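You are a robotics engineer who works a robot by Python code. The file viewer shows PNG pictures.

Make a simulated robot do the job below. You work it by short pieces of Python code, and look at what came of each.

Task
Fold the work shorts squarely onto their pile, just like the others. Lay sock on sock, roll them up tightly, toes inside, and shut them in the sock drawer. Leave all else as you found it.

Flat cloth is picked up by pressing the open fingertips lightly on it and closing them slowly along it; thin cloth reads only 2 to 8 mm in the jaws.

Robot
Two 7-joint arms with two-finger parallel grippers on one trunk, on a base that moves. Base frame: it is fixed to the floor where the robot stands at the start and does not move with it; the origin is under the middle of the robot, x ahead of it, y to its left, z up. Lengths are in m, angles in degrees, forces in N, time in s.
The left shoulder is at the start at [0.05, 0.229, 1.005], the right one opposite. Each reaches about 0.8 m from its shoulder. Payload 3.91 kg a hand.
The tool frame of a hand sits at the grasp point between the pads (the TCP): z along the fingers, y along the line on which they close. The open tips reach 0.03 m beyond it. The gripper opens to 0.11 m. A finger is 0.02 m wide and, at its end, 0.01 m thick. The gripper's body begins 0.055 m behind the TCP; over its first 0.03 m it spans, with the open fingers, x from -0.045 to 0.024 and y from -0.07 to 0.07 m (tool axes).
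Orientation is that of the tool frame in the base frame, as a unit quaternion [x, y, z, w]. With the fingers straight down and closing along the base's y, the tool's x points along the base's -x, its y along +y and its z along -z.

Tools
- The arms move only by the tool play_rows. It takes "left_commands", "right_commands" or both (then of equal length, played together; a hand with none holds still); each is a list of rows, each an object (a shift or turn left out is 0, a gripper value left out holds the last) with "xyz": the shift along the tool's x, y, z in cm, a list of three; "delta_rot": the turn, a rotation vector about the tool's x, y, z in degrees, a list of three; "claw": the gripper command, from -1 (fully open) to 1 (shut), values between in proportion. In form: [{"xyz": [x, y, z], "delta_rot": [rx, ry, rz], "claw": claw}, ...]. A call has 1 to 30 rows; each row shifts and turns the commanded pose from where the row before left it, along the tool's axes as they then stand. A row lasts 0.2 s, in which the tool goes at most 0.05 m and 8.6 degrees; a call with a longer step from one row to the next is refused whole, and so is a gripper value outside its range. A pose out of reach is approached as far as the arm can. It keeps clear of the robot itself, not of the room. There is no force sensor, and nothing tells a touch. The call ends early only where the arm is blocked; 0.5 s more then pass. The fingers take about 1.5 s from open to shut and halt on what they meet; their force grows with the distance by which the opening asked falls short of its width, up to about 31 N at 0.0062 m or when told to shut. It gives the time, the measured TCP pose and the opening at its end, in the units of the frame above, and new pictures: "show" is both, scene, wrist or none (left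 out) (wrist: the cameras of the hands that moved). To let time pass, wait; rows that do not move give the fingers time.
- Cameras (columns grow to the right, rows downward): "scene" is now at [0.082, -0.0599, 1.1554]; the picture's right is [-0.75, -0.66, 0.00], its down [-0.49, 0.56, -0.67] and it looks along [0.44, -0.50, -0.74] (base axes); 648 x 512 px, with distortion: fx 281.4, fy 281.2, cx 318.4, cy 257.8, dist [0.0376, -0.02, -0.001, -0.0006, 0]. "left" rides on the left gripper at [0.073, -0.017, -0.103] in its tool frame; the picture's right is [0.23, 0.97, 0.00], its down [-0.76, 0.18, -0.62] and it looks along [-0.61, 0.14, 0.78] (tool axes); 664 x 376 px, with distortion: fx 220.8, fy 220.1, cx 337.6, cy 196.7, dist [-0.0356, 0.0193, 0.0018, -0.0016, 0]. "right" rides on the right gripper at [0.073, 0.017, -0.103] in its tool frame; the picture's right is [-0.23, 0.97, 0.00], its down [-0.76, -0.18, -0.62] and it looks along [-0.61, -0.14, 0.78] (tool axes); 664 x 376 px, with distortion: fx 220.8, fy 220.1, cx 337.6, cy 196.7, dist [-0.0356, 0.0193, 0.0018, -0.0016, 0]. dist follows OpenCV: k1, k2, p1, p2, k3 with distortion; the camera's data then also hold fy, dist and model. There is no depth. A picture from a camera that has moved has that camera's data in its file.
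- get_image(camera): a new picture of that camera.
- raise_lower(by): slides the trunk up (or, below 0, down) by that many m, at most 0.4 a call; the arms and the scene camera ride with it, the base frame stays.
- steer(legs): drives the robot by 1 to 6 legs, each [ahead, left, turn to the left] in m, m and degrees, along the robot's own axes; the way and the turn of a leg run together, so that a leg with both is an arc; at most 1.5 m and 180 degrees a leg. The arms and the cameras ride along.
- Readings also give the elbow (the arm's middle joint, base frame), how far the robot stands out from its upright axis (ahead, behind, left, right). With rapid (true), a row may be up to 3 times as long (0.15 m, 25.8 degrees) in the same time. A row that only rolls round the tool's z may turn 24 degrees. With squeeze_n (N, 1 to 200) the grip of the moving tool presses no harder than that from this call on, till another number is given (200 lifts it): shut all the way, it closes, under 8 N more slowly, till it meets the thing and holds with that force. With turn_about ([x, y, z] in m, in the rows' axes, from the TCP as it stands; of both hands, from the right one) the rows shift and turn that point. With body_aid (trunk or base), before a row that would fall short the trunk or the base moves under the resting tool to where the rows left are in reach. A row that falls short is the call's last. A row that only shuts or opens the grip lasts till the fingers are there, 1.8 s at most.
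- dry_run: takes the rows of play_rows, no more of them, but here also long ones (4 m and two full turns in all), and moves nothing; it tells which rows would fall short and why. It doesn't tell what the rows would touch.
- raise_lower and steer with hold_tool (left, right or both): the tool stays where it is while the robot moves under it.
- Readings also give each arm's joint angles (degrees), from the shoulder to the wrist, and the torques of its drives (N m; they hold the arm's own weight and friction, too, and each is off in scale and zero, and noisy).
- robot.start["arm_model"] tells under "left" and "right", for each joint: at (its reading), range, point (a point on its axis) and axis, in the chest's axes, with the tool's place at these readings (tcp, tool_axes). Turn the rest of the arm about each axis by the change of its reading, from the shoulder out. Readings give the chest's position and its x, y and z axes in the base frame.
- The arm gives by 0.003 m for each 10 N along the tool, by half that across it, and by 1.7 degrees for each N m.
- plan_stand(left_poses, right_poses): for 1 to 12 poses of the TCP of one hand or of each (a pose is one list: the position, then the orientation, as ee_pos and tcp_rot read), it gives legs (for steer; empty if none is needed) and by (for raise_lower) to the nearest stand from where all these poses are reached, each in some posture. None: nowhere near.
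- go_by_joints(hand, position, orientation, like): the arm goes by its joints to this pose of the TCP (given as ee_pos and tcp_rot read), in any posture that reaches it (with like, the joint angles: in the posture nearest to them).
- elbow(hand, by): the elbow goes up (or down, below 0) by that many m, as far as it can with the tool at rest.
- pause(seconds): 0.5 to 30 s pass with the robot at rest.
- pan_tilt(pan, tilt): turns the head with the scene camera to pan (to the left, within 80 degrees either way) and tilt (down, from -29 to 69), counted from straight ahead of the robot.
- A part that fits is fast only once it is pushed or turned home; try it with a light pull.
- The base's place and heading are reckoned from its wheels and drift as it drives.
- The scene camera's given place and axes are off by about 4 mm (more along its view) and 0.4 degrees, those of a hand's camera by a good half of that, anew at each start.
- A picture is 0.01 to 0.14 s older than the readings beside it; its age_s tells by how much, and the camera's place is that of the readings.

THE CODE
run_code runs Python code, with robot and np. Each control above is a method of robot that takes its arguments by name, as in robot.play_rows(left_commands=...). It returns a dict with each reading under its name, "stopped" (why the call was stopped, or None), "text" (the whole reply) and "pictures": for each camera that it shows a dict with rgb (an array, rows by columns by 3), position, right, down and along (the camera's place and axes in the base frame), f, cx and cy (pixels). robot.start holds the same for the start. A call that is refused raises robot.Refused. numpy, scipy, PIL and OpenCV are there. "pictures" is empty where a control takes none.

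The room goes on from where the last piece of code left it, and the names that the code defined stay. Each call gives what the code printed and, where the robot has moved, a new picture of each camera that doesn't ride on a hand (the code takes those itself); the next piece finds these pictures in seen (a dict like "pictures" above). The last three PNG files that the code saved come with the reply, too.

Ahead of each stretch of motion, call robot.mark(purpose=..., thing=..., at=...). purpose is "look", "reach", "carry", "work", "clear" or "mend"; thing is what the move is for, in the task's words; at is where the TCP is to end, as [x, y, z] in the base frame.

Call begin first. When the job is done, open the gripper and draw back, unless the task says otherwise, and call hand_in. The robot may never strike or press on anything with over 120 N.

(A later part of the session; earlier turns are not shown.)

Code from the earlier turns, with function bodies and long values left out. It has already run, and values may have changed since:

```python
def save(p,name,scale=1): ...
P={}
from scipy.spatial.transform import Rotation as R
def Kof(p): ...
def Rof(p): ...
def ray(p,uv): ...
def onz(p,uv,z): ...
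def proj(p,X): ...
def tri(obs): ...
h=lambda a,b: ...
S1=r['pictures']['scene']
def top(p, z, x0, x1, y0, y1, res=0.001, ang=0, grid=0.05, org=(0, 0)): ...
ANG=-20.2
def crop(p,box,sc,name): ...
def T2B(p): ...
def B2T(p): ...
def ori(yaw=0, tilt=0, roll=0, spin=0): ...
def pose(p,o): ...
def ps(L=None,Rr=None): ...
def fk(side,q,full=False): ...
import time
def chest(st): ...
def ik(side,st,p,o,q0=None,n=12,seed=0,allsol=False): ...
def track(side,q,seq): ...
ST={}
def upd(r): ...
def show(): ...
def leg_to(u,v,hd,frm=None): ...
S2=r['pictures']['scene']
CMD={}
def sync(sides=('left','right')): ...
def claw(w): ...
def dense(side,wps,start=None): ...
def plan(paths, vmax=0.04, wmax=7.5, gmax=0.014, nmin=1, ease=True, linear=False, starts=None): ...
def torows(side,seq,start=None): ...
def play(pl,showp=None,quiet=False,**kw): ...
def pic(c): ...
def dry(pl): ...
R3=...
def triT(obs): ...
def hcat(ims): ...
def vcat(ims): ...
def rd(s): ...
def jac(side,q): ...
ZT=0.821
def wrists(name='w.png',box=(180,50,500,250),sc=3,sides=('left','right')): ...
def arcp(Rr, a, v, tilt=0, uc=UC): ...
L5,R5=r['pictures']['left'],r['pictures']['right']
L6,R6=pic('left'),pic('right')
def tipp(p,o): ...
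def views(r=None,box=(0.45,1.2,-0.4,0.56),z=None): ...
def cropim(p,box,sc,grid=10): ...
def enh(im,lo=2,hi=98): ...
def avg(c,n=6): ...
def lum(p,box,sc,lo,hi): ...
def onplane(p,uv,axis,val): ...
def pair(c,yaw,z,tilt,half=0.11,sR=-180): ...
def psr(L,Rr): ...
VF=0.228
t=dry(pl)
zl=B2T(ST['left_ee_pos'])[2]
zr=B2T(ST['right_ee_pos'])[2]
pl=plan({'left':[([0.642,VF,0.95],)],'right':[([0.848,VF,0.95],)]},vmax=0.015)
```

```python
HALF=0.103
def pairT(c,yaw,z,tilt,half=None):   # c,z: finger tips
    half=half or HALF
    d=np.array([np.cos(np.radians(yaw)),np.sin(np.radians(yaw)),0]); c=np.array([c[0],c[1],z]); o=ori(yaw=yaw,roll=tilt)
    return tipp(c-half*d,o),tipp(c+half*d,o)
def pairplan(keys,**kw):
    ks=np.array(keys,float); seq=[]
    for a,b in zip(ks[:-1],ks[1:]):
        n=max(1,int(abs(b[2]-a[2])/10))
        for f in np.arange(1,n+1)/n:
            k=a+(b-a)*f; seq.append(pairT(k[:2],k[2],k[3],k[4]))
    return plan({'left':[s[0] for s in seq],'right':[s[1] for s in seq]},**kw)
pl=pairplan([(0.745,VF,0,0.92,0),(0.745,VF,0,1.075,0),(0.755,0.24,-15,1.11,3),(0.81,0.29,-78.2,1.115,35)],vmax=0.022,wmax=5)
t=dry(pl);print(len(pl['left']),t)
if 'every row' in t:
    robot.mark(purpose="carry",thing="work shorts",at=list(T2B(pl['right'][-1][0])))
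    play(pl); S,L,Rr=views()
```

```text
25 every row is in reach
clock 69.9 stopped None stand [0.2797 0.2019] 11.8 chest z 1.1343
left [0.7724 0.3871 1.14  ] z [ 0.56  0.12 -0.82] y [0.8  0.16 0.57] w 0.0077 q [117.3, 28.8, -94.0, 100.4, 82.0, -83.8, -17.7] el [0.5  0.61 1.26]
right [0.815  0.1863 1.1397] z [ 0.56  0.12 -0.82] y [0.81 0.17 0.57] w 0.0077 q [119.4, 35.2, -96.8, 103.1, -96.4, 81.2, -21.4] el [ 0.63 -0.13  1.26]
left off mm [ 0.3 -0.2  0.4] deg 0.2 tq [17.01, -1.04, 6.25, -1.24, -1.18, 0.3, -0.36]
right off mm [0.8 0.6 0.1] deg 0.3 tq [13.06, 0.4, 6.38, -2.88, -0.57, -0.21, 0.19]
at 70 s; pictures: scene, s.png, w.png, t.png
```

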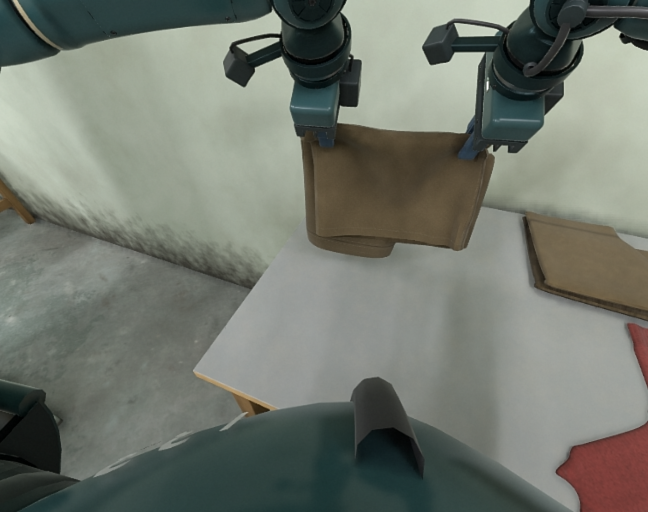

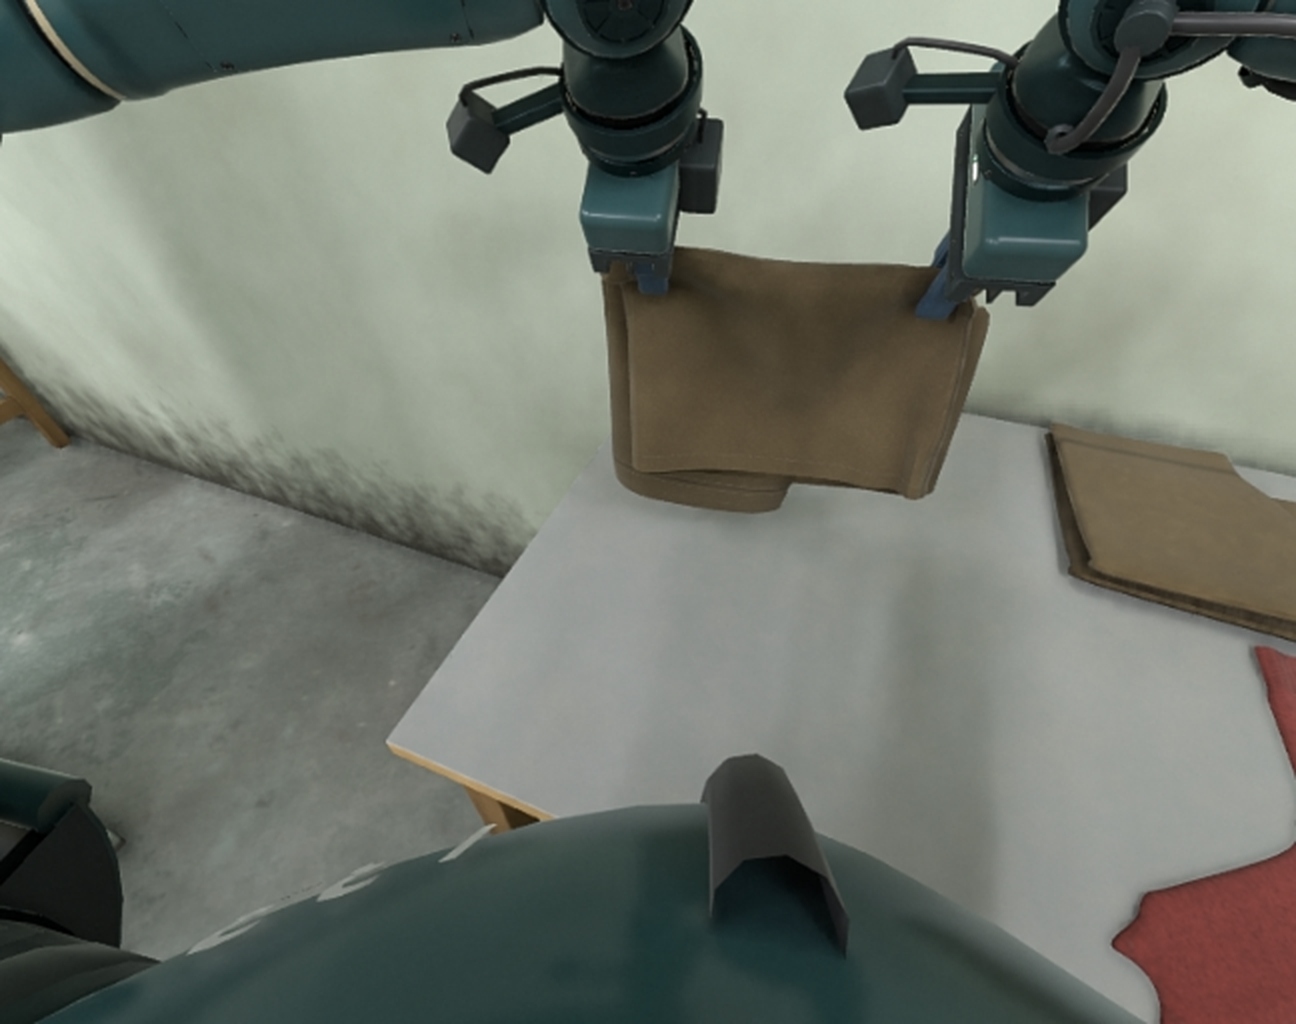

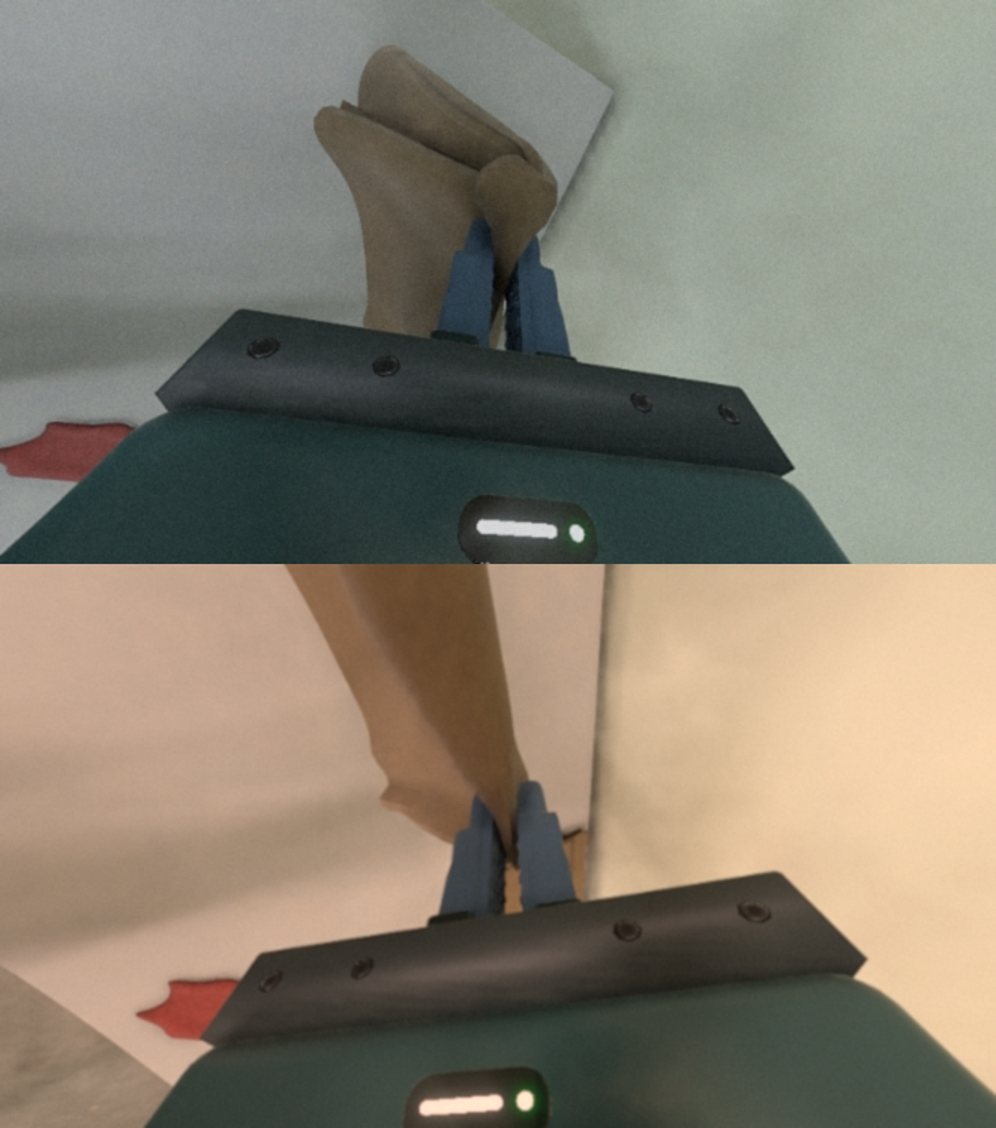

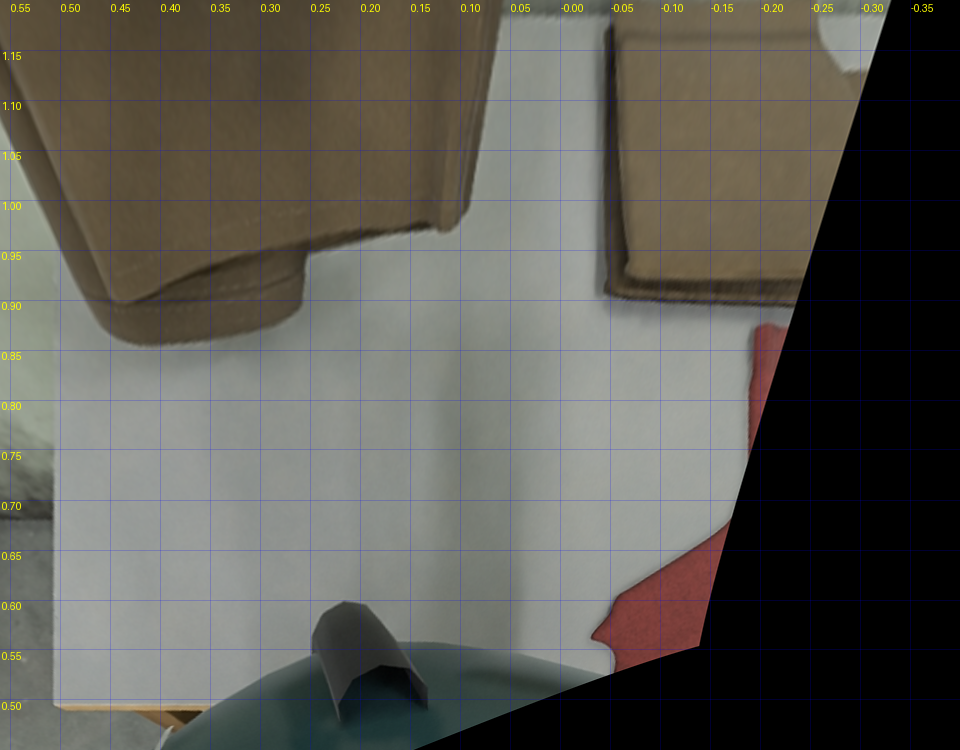

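```python
def rel(X):  # relative to the middle between the finger tips: ahead, left, up
    c=np.array([0.81,0.29,1.115]); return R.from_euler('z',-11.8,degrees=True).apply(X-c)
for n,o in (('hem L',[(L,(320/1.5,112/1.5)),(S,h(634,471))]),('waist L',[(L,(388/1.5,47/1.5)),(S,h(622,483))]),('hem R',[(Rr,(382/1.5,233/1.5)),(S,h(915,497))])):
    X,e=triT(o); print(n,rel(X),e)
cropim(S,(290,110,510,270),5.5).save('c.png'); cropim(L,(180,10,420,230),4.5).save('c2.png')
for c,u,z in((-0.18,1.03,1.2),(-0.22,1.03,1.2),(-0.25,1.02,1.2),(-0.2,1.0,1.3),(-0.3,1.0,1.3)):
    a,b=pair((u,c),-90,z,70); print(c,u,z,psr([pose(*a)],[pose(*b)]))
```

```text
hem L [-0.0408  0.1079 -0.1621] [2.8 2.8]
waist L [ 0.0362  0.1396 -0.2504] [6.6 6.6]
hem R [-0.0251 -0.1402 -0.1682] [3.1 3.1]
-0.18 1.03 1.2 (array([0.3104, 0.0551]), -18.2, 0.1)
-0.22 1.03 1.2 (array([ 0.2676, -0.1071]), -3.1999999999999993, 0.1)
-0.25 1.02 1.2 (array([ 0.2676, -0.1071]), -3.1999999999999993, 0.1)
-0.2 1.0 1.3 (array([ 0.2676, -0.1071]), -3.1999999999999993, 0.1)
-0.3 1.0 1.3 None
at 71 s; pictures: scene, c.png, c2.png
```

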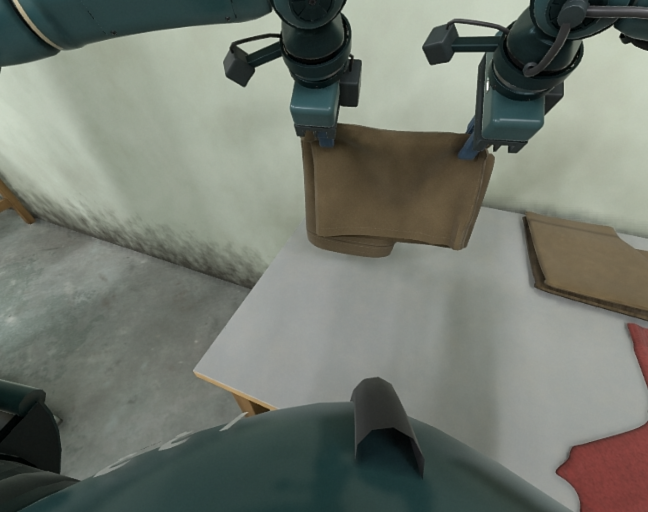

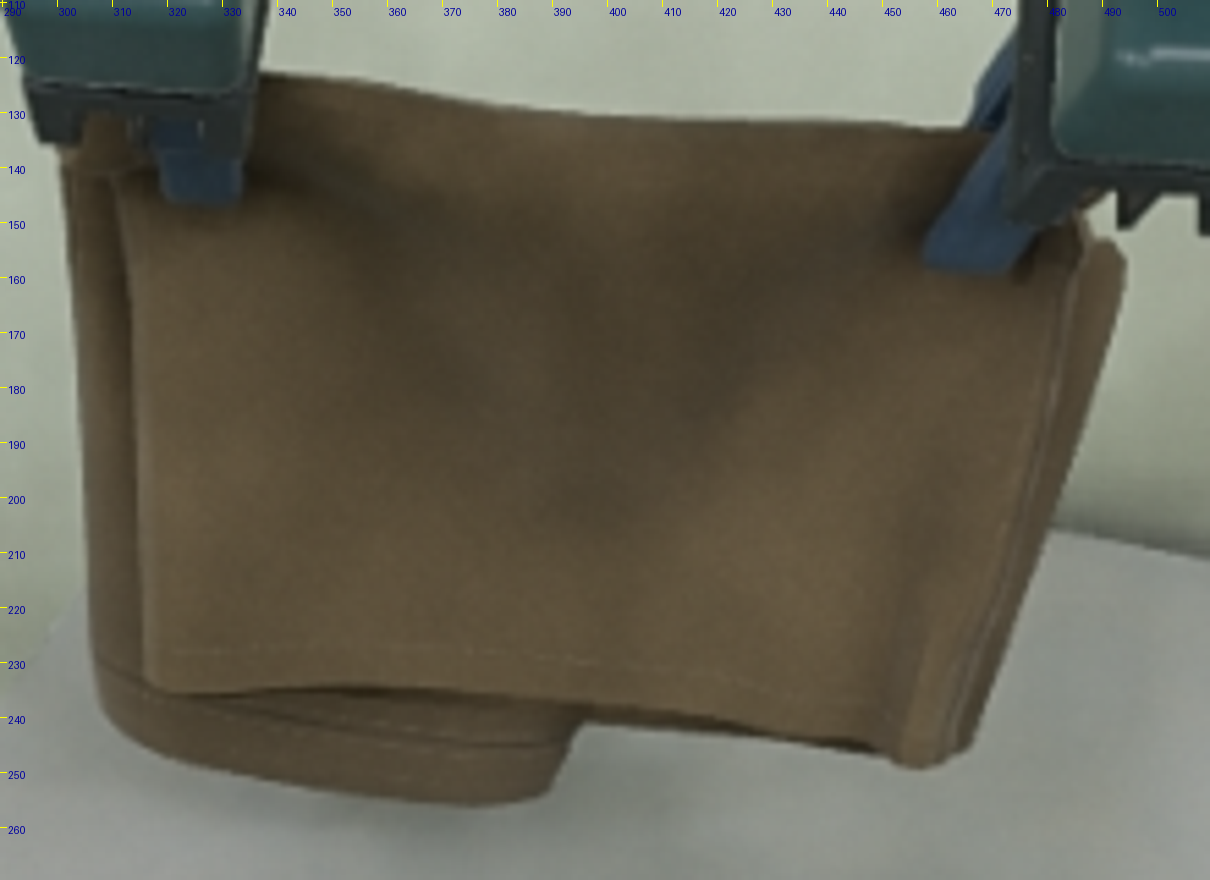

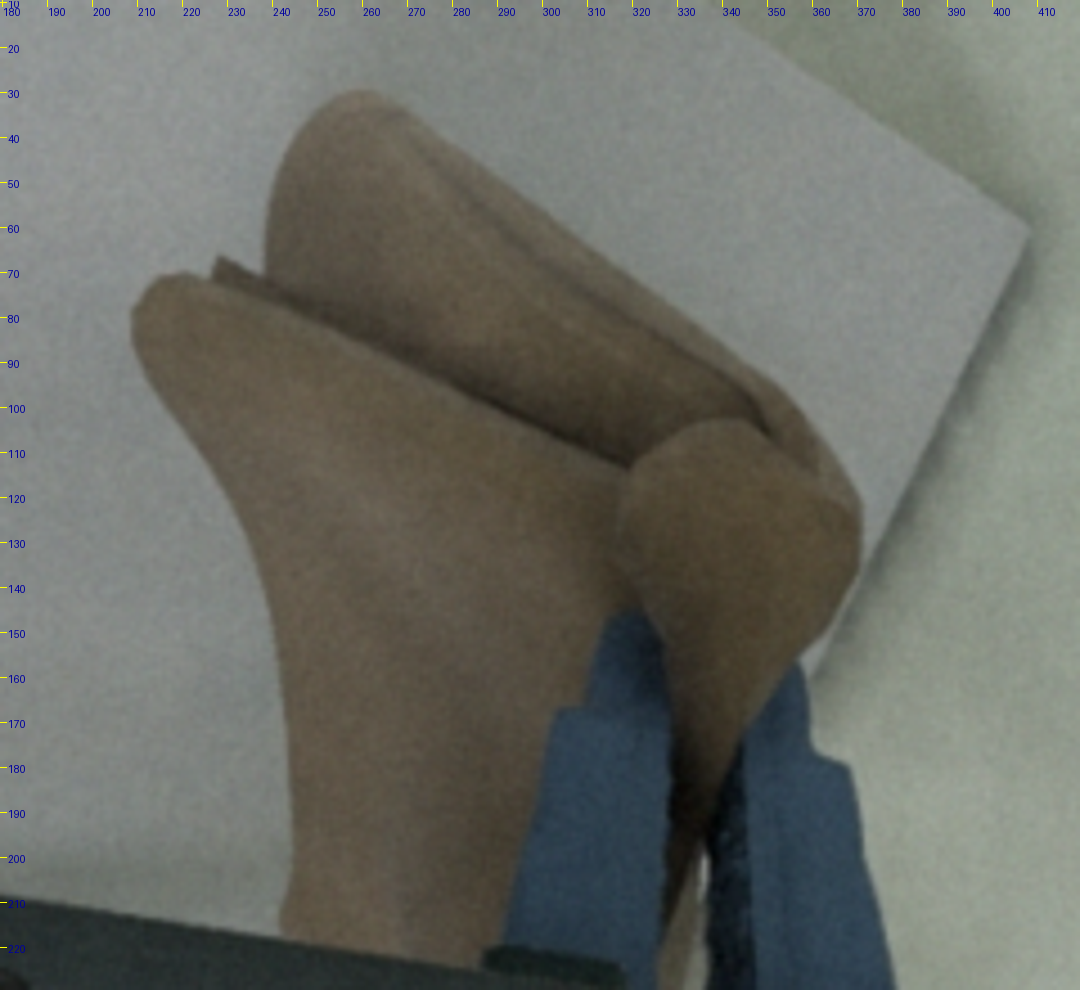

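```python
robot.mark(purpose="carry",thing="work shorts",at=list(T2B([0.82,-0.29,1.14])))
r=upd(robot.steer(legs=[leg_to(0.305,-0.165,0)])); show(); sync()
r=upd(robot.pan_tilt(pan=0,tilt=42))
S,L,Rr=views()
hcat([top(S,ZT,0.45,1.25,-0.6,0.2,ang=ANG),top(L,ZT,0.45,1.25,-0.3,0.2,ang=ANG)]).save('t.png')
```

```text
clock 78.9 stopped stopped in leg 1: the robot was blocked; the commanded pose is now the measured one stand [0.3003 0.0391] 6.3 chest z 1.1345
left [0.8077 0.1723 1.1394] z [ 0.57  0.06 -0.82] y [0.82 0.09 0.57] w 0.0077 q [117.3, 28.8, -94.0, 100.5, 82.0, -83.8, -17.5] el [0.56 0.42 1.26]
right [ 0.831  -0.0316  1.1396] z [ 0.57  0.07 -0.82] y [0.81 0.09 0.57] w 0.0077 q [119.4, 35.4, -96.8, 103.4, -96.7, 81.0, -21.4] el [ 0.62 -0.33  1.26]
at 80 s; pictures: scene, s.png, w.png, t.png
```

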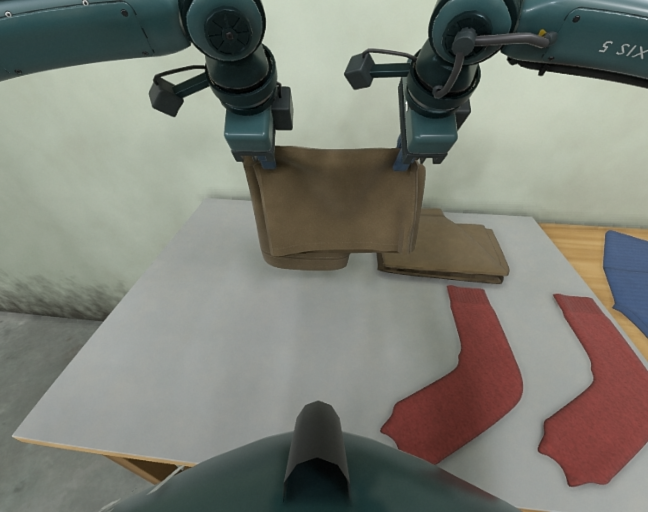

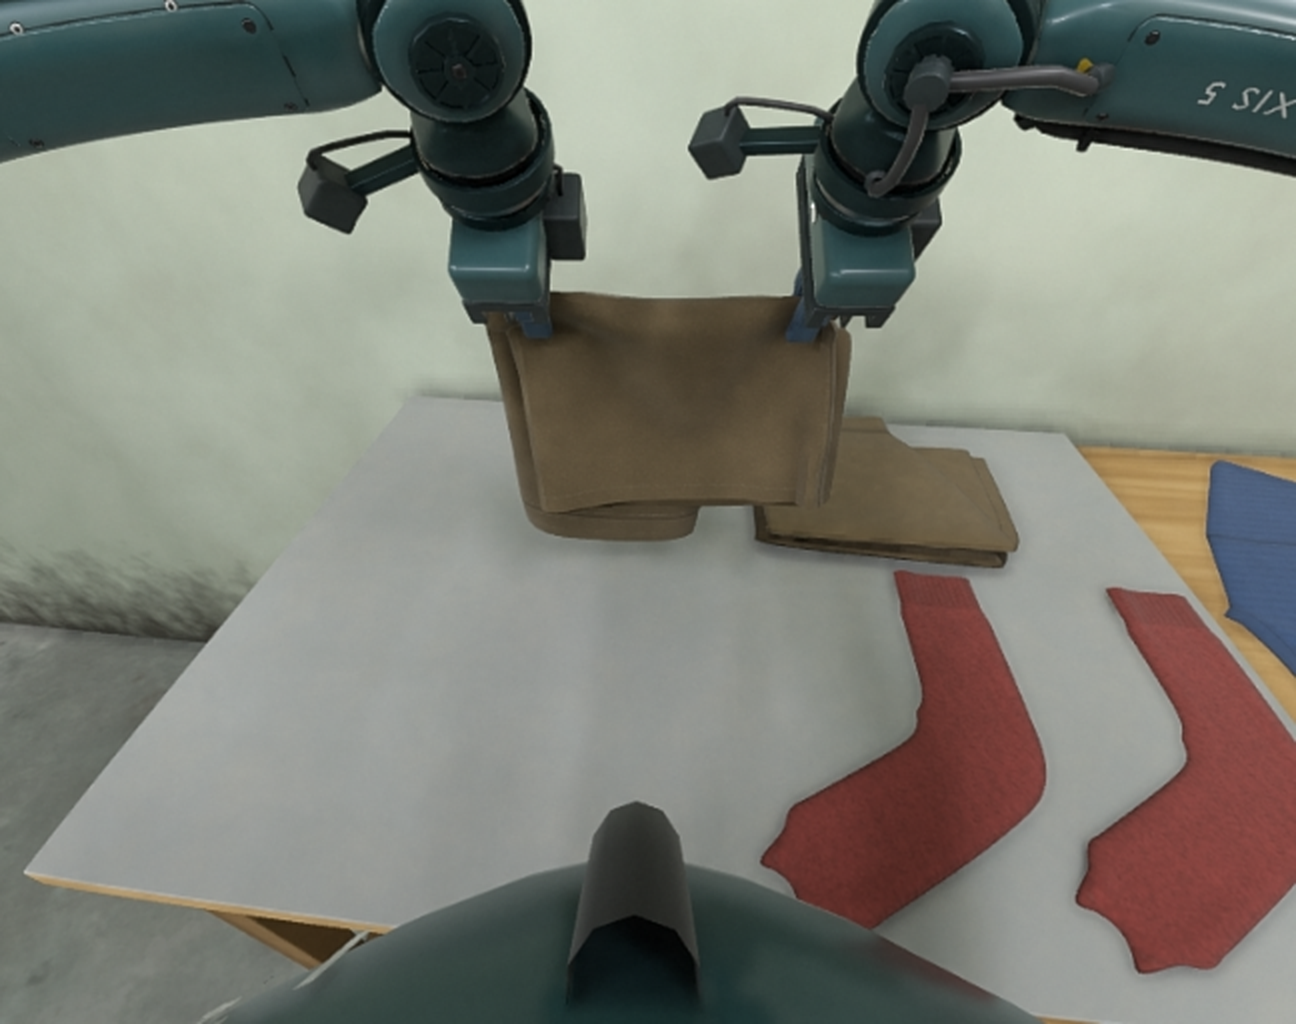

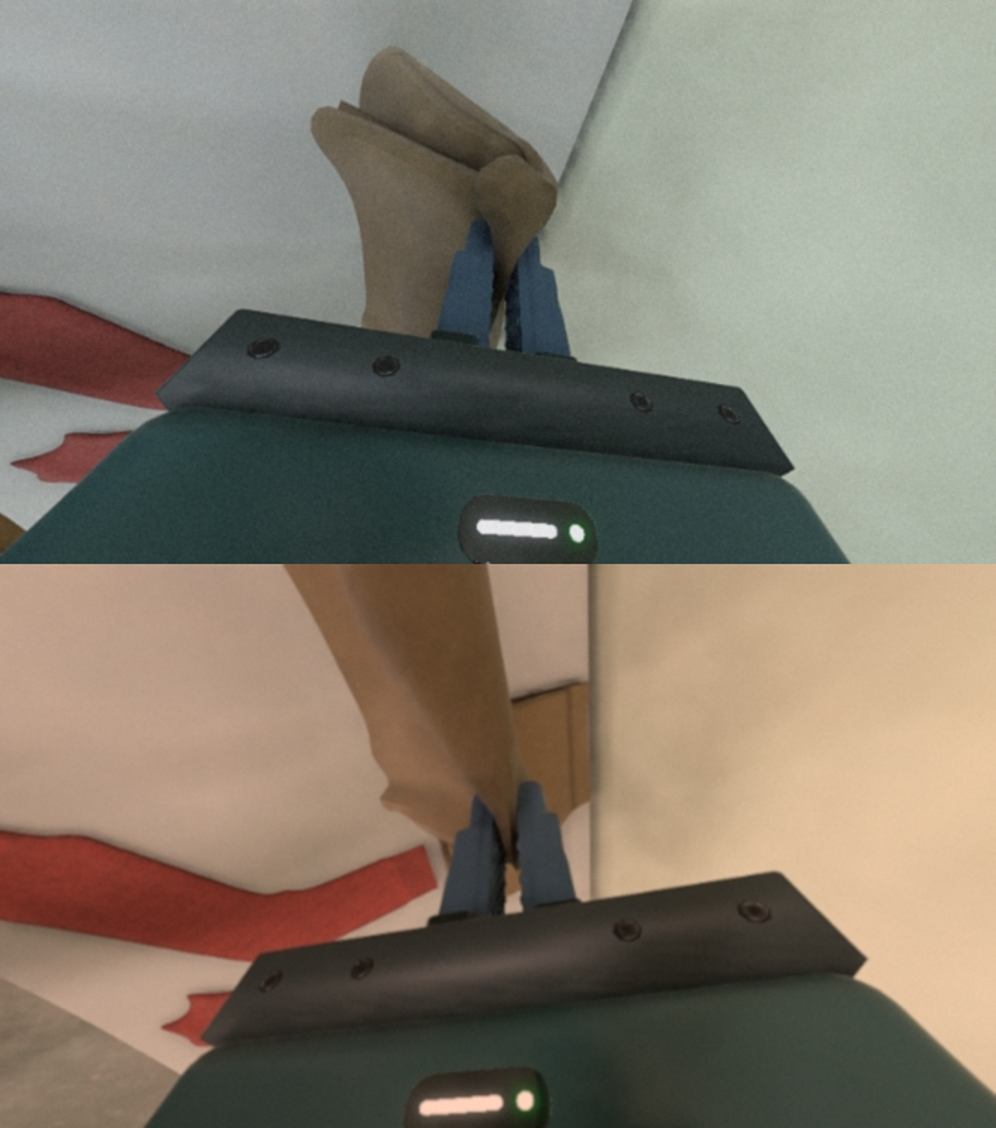

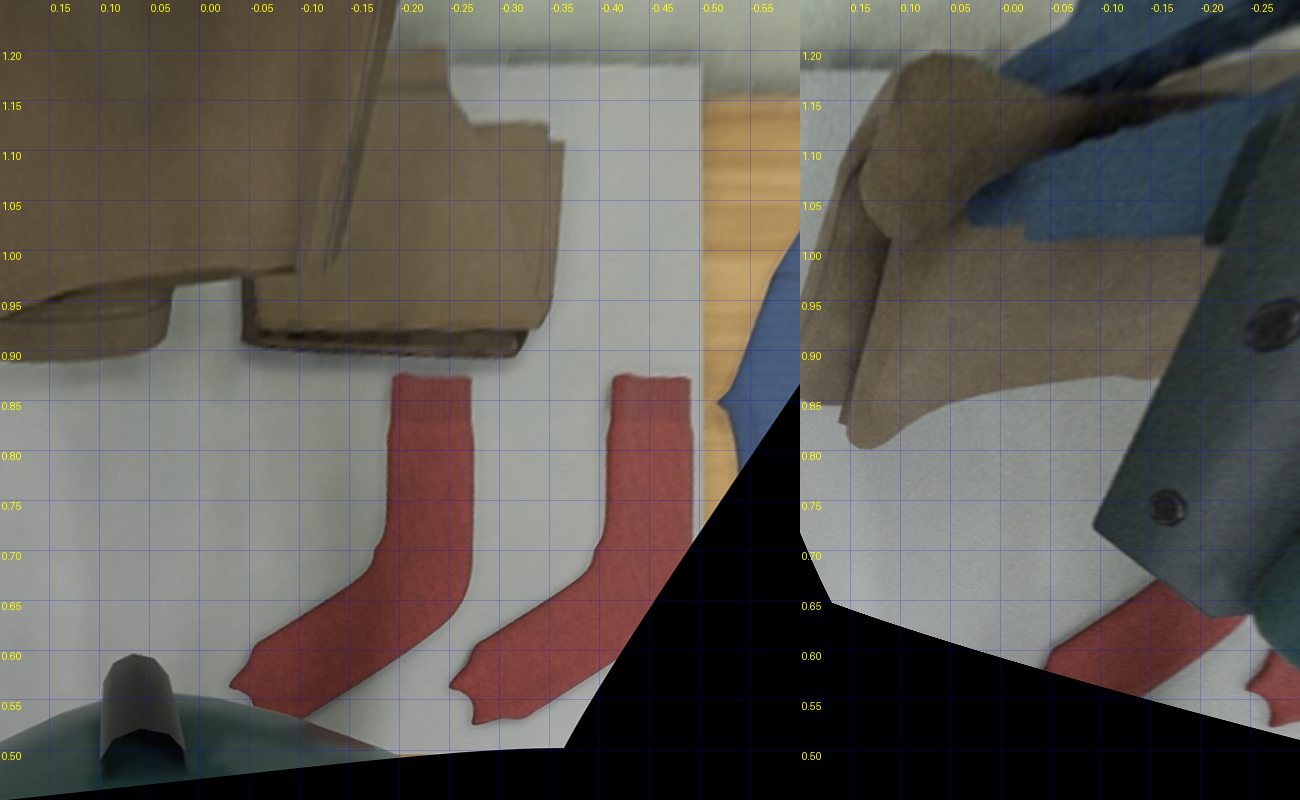

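```python
vcat([hcat([cropim(R3,(0,20,260,200),2.6,20),cropim(R5,(0,0,260,180),2.6,20)]),hcat([cropim(L5,(0,0,260,260),2.6,20),cropim(L6,(0,0,260,260),2.6,20)]),cropim(R6,(0,0,300,200),2.6,20)]).save('c.png')
for n,p in(('R3',R3),('R5',R5),('L5',L5),('L6',L6),('R6',R6)): print(n,B2T(p['position']))
```

```text
R3 [0.5853 0.1089 0.9982]
R5 [0.6272 0.1164 1.2106]
L5 [0.5878 0.5349 1.1083]
L6 [0.5852 0.5335 1.1081]
R6 [0.6224 0.1143 1.2107]
at 80 s; pictures: c.png
```

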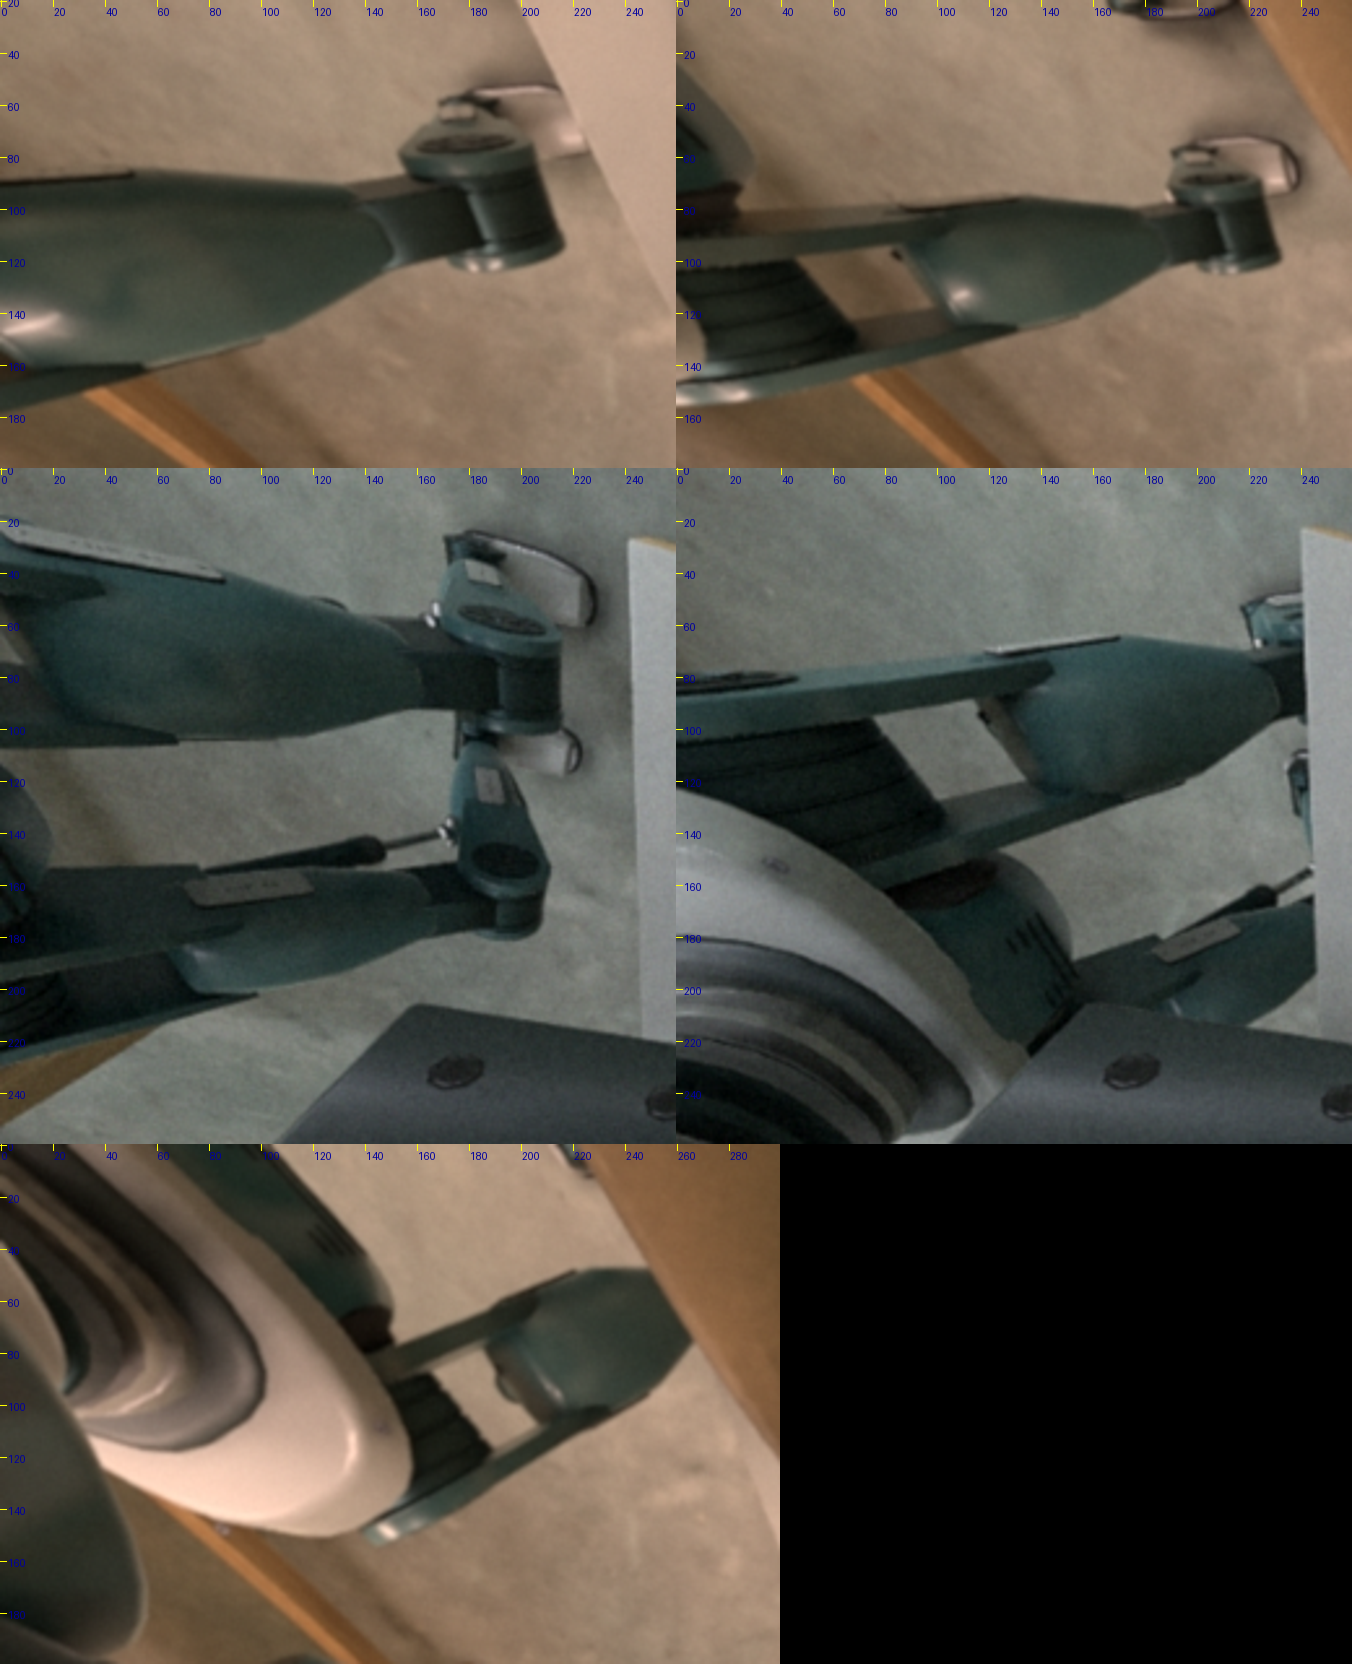

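```python
def inrob(X,st): return np.r_[R.from_euler('z',-st[2],degrees=True).apply(X-np.array([st[0],st[1],0]))]
stA=(0.0758,0.2183,-9.7); stB=(0.2797,0.2019,11.8)
X,e=triT([(R3,(179,74.5)),(R5,(207,68)),(L5,(194,150.5))]); print('right knee, inner cap',inrob(X,stA),e)
X,e=triT([(R3,(70,86)),(R5,(133,75)),(L5,(120,158))]); print('thigh',inrob(X,stA),e)
X,e=triT([(R5,(103,128)),(L5,(72,200))]); print('thigh shell top',inrob(X,stA),e)
X,e=triT([(R6,(135,42)),(L6,(141,201))]); print('pelvis vent',inrob(X,stB),e)
print('handle',triT([(P['scene'],h(582,521)),(P['right'],h(778,254)),(S1,h(886,686)),(S2,h(1003,718))]),triT([(P['scene'],h(679,487)),(P['right'],h(572,230)),(S1,h(1020,699)),(S2,h(1112,718))]))
print('handle feet',triT([(P['scene'],h(566,500)),(P['right'],h(767,315)),(S1,h(875,651)),(S2,h(984,683))]),triT([(P['scene'],h(664,465)),(P['right'],h(568,295)),(S1,h(1005,665)),(S2,h(1096,685))]))
print('drawer lower left',triT([(P['scene'],h(455,582)),(S1,h(735,678)),(S2,h(842,711)),(P['left'],h(494,99))]))
print('drawer lower right',triT([(S1,h(1126,730)),(P['right'],h(388,222))]))
```

```text
right knee, inner cap [ 0.1476 -0.0925  0.4366] [ 4.5  5.7 10.1]
thigh [ 0.0321 -0.0835  0.5777] [11.5  3.5 12.5]
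thigh shell top [-0.0223 -0.1745  0.6867] [0.1 0.1]
pelvis vent [-0.0106 -0.0289  0.7649] [12.9 12.9]
handle (array([ 0.4613, -0.1618,  0.7228]), array([1.7, 4.6, 2.7, 3.9])) (array([ 0.4638, -0.2778,  0.7189]), array([1.7, 5. , 1.1, 3.4]))
handle feet (array([ 0.4992, -0.159 ,  0.7236]), array([0.9, 4.7, 1.5, 2.8])) (array([ 0.5006, -0.2794,  0.7214]), array([2.1, 6.2, 1.3, 4.3]))
drawer lower left (array([ 0.5009, -0.0248,  0.6527]), array([5. , 5.8, 3.2, 6.5]))
drawer lower right (array([ 0.5107, -0.4318,  0.6293]), array([1.1, 1.1]))
at 80 s; pictures: none, as the robot has not moved
```

```python
t0=time.time(); found={}
for z in(1.05,1.2,1.35):
  for c in(-0.1,-0.18,-0.26):
    for u in(0.98,1.02,1.05,1.08):
        a,b=pair((u,c),-90,z,85); q=psr([pose(*a)],[pose(*b)])
        if q is not None: found.setdefault((round(q[0][0],3),round(q[0][1],3),round(q[1]),round(1.135+q[2],2)),[]).append((u,c,z))
        else: break
        if time.time()-t0>100: break
for k in sorted(found): print(k,found[k])
print(time.time()-t0)
```

```text
(np.float64(0.25), np.float64(-0.193), -9, 1.24) [(0.98, -0.26, 1.2), (1.02, -0.26, 1.2)]
(np.float64(0.25), np.float64(-0.193), 6, 1.24) [(0.98, -0.18, 1.35), (0.98, -0.26, 1.35)]
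(np.float64(0.3), np.float64(0.039), -9, 1.14) [(0.98, -0.1, 1.05), (0.98, -0.1, 1.2)]
(np.float64(0.3), np.float64(0.039), -9, 1.24) [(1.02, -0.1, 1.2), (1.05, -0.1, 1.2), (1.08, -0.1, 1.2), (0.98, -0.18, 1.2), (1.02, -0.18, 1.2), (1.05, -0.18, 1.2), (0.98, -0.1, 1.35), (1.02, -0.1, 1.35), (1.05, -0.1, 1.35), (1.02, -0.18, 1.35)]
(np.float64(0.309), np.float64(-0.035), -9, 1.03) [(1.02, -0.1, 1.05), (1.05, -0.1, 1.05), (1.08, -0.1, 1.05), (0.98, -0.18, 1.05)]
(np.float64(0.317), np.float64(-0.11), -9, 0.94) [(0.98, -0.26, 1.05)]
(np.float64(0.325), np.float64(-0.185), -9, 0.94) [(1.02, -0.26, 1.05), (1.08, -0.26, 1.05)]
(np.float64(0.325), np.float64(-0.185), 6, 0.94) [(1.02, -0.18, 1.05), (1.05, -0.18, 1.05), (1.08, -0.18, 1.05), (1.05, -0.26, 1.05)]
7.704611301422119
at 80 s; pictures: scene
```

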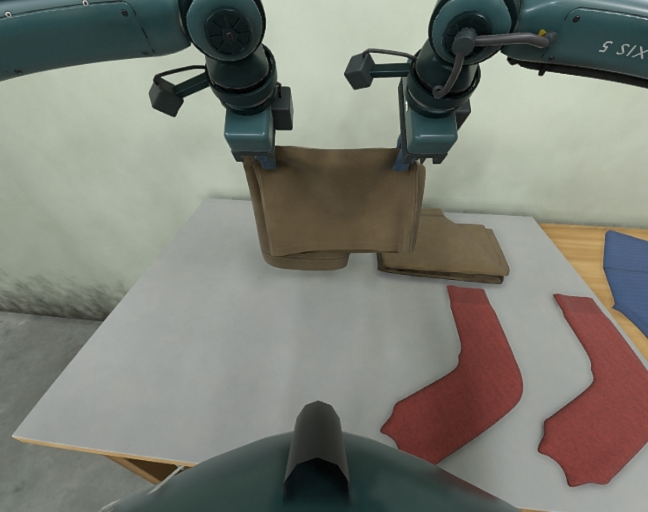

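```python
qL=np.array(ST['left_joint angles']);qR=np.array(ST['right_joint angles'])
Bn=(0.30,0.039,6.3,1.135); Bl=(0.30,0.039,6.3,0.94); Cs=(0.315,-0.175,0,0.94)
seq=[(Bn,pairT((0.87,0.10),-83.7,1.115,55)),(Bn,pairT((0.92,0.107),-83.7,1.115,75)),(Bl,pairT((0.92,0.107),-83.7,1.115,75)),(Cs,pairT((0.94,-0.178),-90,1.115,75)),(Cs,pairT((1.14,-0.178),-90,1.105,80)),(Cs,pairT((1.08,-0.178),-90,1.02,75)),(Cs,pairT((1.0,-0.178),-90,0.96,65)),(Cs,pairT((0.935,-0.178),-90,0.87,58))]
track('left',qL,[(s,*p[0]) for s,p in seq]); track('right',qR,[(s,*p[1]) for s,p in seq])
print(CMD)
```

```text
left [0.83 0.2  1.13] err 0.0 [114.  34. -97. 110.  56. -77.  -8.] [0.55 0.46 1.24]
left [0.88 0.21 1.12] err 0.0 [101.  34. -96. 110.  23. -75.  -1.] [0.57 0.46 1.18]
left [0.88 0.21 1.12] err 0.0 [118.  29. -84.  93.  48. -76. -23.] [0.55 0.43 1.07]
left [ 0.91 -0.08  1.12] err 0.0 [120.  29. -87.  93.  49. -75. -21.] [0.61 0.19 1.08]
left [ 1.11 -0.08  1.11] err 0.0 [109.  -3. -86.  20.  53. -37. -52.] [0.66 0.02 1.04]
left [ 1.05 -0.08  1.03] err 0.0 [104.  18. -87.  65.  37. -55. -27.] [0.66 0.13 1.01]
left [ 0.97 -0.08  0.97] err 0.0 [103.  27. -87.  88.  42. -69. -21.] [0.64 0.18 1.  ]
left [ 0.91 -0.08  0.89] err 0.0 [ 98.  32. -91. 104.  41. -75. -11.] [0.63 0.2  0.98]
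right [ 0.86 -0.01  1.13] err 0.0 [ 118.   34. -102.  111. -122.   74.   -6.] [ 0.63 -0.31  1.26]
right [0.9  0.   1.12] err 0.0 [ 122.   28. -121.  110. -150.   66.   17.] [ 0.63 -0.29  1.27]
right [0.9  0.   1.12] err 0.0 [ 132.   29. -102.   93. -124.   66.  -15.] [ 0.6  -0.29  1.12]
right [ 0.91 -0.28  1.12] err 0.0 [ 131.   29. -102.   93. -124.   66.  -15.] [ 0.58 -0.54  1.12]
right [ 1.11 -0.28  1.11] err 0.0 [ 112.   -1. -100.   22. -115.   35.  -48.] [ 0.65 -0.38  1.05]
right [ 1.05 -0.28  1.03] err 0.0 [ 116.   17. -111.   65. -131.   46.  -15.] [ 0.64 -0.48  1.07]
right [ 0.97 -0.28  0.97] err 0.0 [ 117.   26. -108.   88. -129.   59.  -11.] [ 0.62 -0.52  1.07]
right [ 0.91 -0.28  0.89] err 0.0 [ 113.   31. -110.  104. -133.   66.   -1.] [ 0.62 -0.55  1.04]
{'left': [array([0.8077, 0.1723, 1.1394]), Rotation.from_matrix(array([[ 0.2398,  0.7961,  0.5556],
                            [ 0.9708, -0.1969, -0.137 ],
                            [ 0.0003,  0.5722, -0.8201]])), np.float64(0.0)], 'right': [array([ 0.831 , -0.0316,  1.1396]), Rotation.from_matrix(array([[ 0.2359,  0.7959,  0.5575],
                            [ 0.9718, -0.1954, -0.1323],
                            [ 0.0037,  0.573 , -0.8195]])), np.float64(0.0)]}
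at 80 s; pictures: none, as the robot has not moved
```

```python
robot.mark(purpose="carry",thing="work shorts",at=list(T2B([0.885,-0.28,1.135])))
a,b=pairT((0.90,0.10),-83.7,1.125,70)
pl=plan({'left':[a],'right':[b]},wmax=5); t=dry(pl); print(t)
if 'every row' in t:
    play(pl,quiet=True)
    r=upd(robot.raise_lower(by=-0.195,hold_tool='both')); show()
    if not r['stopped']:
        r=upd(robot.steer(legs=[leg_to(0.315,-0.175,0)])); show()
    sync()
    S,L,Rr=views()
    hcat([top(S,ZT,0.45,1.25,-0.6,0.2,ang=ANG),top(L,0.85,0.75,1.25,-0.3,0.2,ang=ANG)]).save('t.png')
```

```text
every row is in reach
clock 85.8 stopped None stand [0.3003 0.0391] 6.3 chest z 0.9408
left [0.8602 0.1996 1.1362] z [ 0.93  0.1  -0.34] y [0.34 0.04 0.94] w 0.0076 q [128.9, 29.4, -92.7, 92.6, 61.3, -74.2, -22.0] el [0.53 0.42 1.12]
right [ 0.8832 -0.0055  1.1358] z [ 0.93  0.11 -0.34] y [0.34 0.04 0.94] w 0.0076 q [130.0, 28.9, -94.2, 92.3, -118.0, 73.1, -21.5] el [ 0.6  -0.3   1.12]
clock 88.3 stopped None stand [ 0.3135 -0.1792] -0.3 chest z 0.9406
left [ 0.8898 -0.0789  1.1349] z [ 0.94 -0.01 -0.34] y [ 0.34 -0.    0.94] w 0.0076 q [128.9, 29.3, -92.7, 92.7, 61.2, -74.2, -21.8] el [0.59 0.18 1.12]
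right [ 0.889  -0.2853  1.135 ] z [ 0.94  0.   -0.34] y [0.34 0.   0.94] w 0.0076 q [129.9, 29.0, -94.2, 92.5, -118.1, 73.1, -21.5] el [ 0.58 -0.54  1.12]
at 89 s; pictures: scene, s.png, w.png, t.png
```

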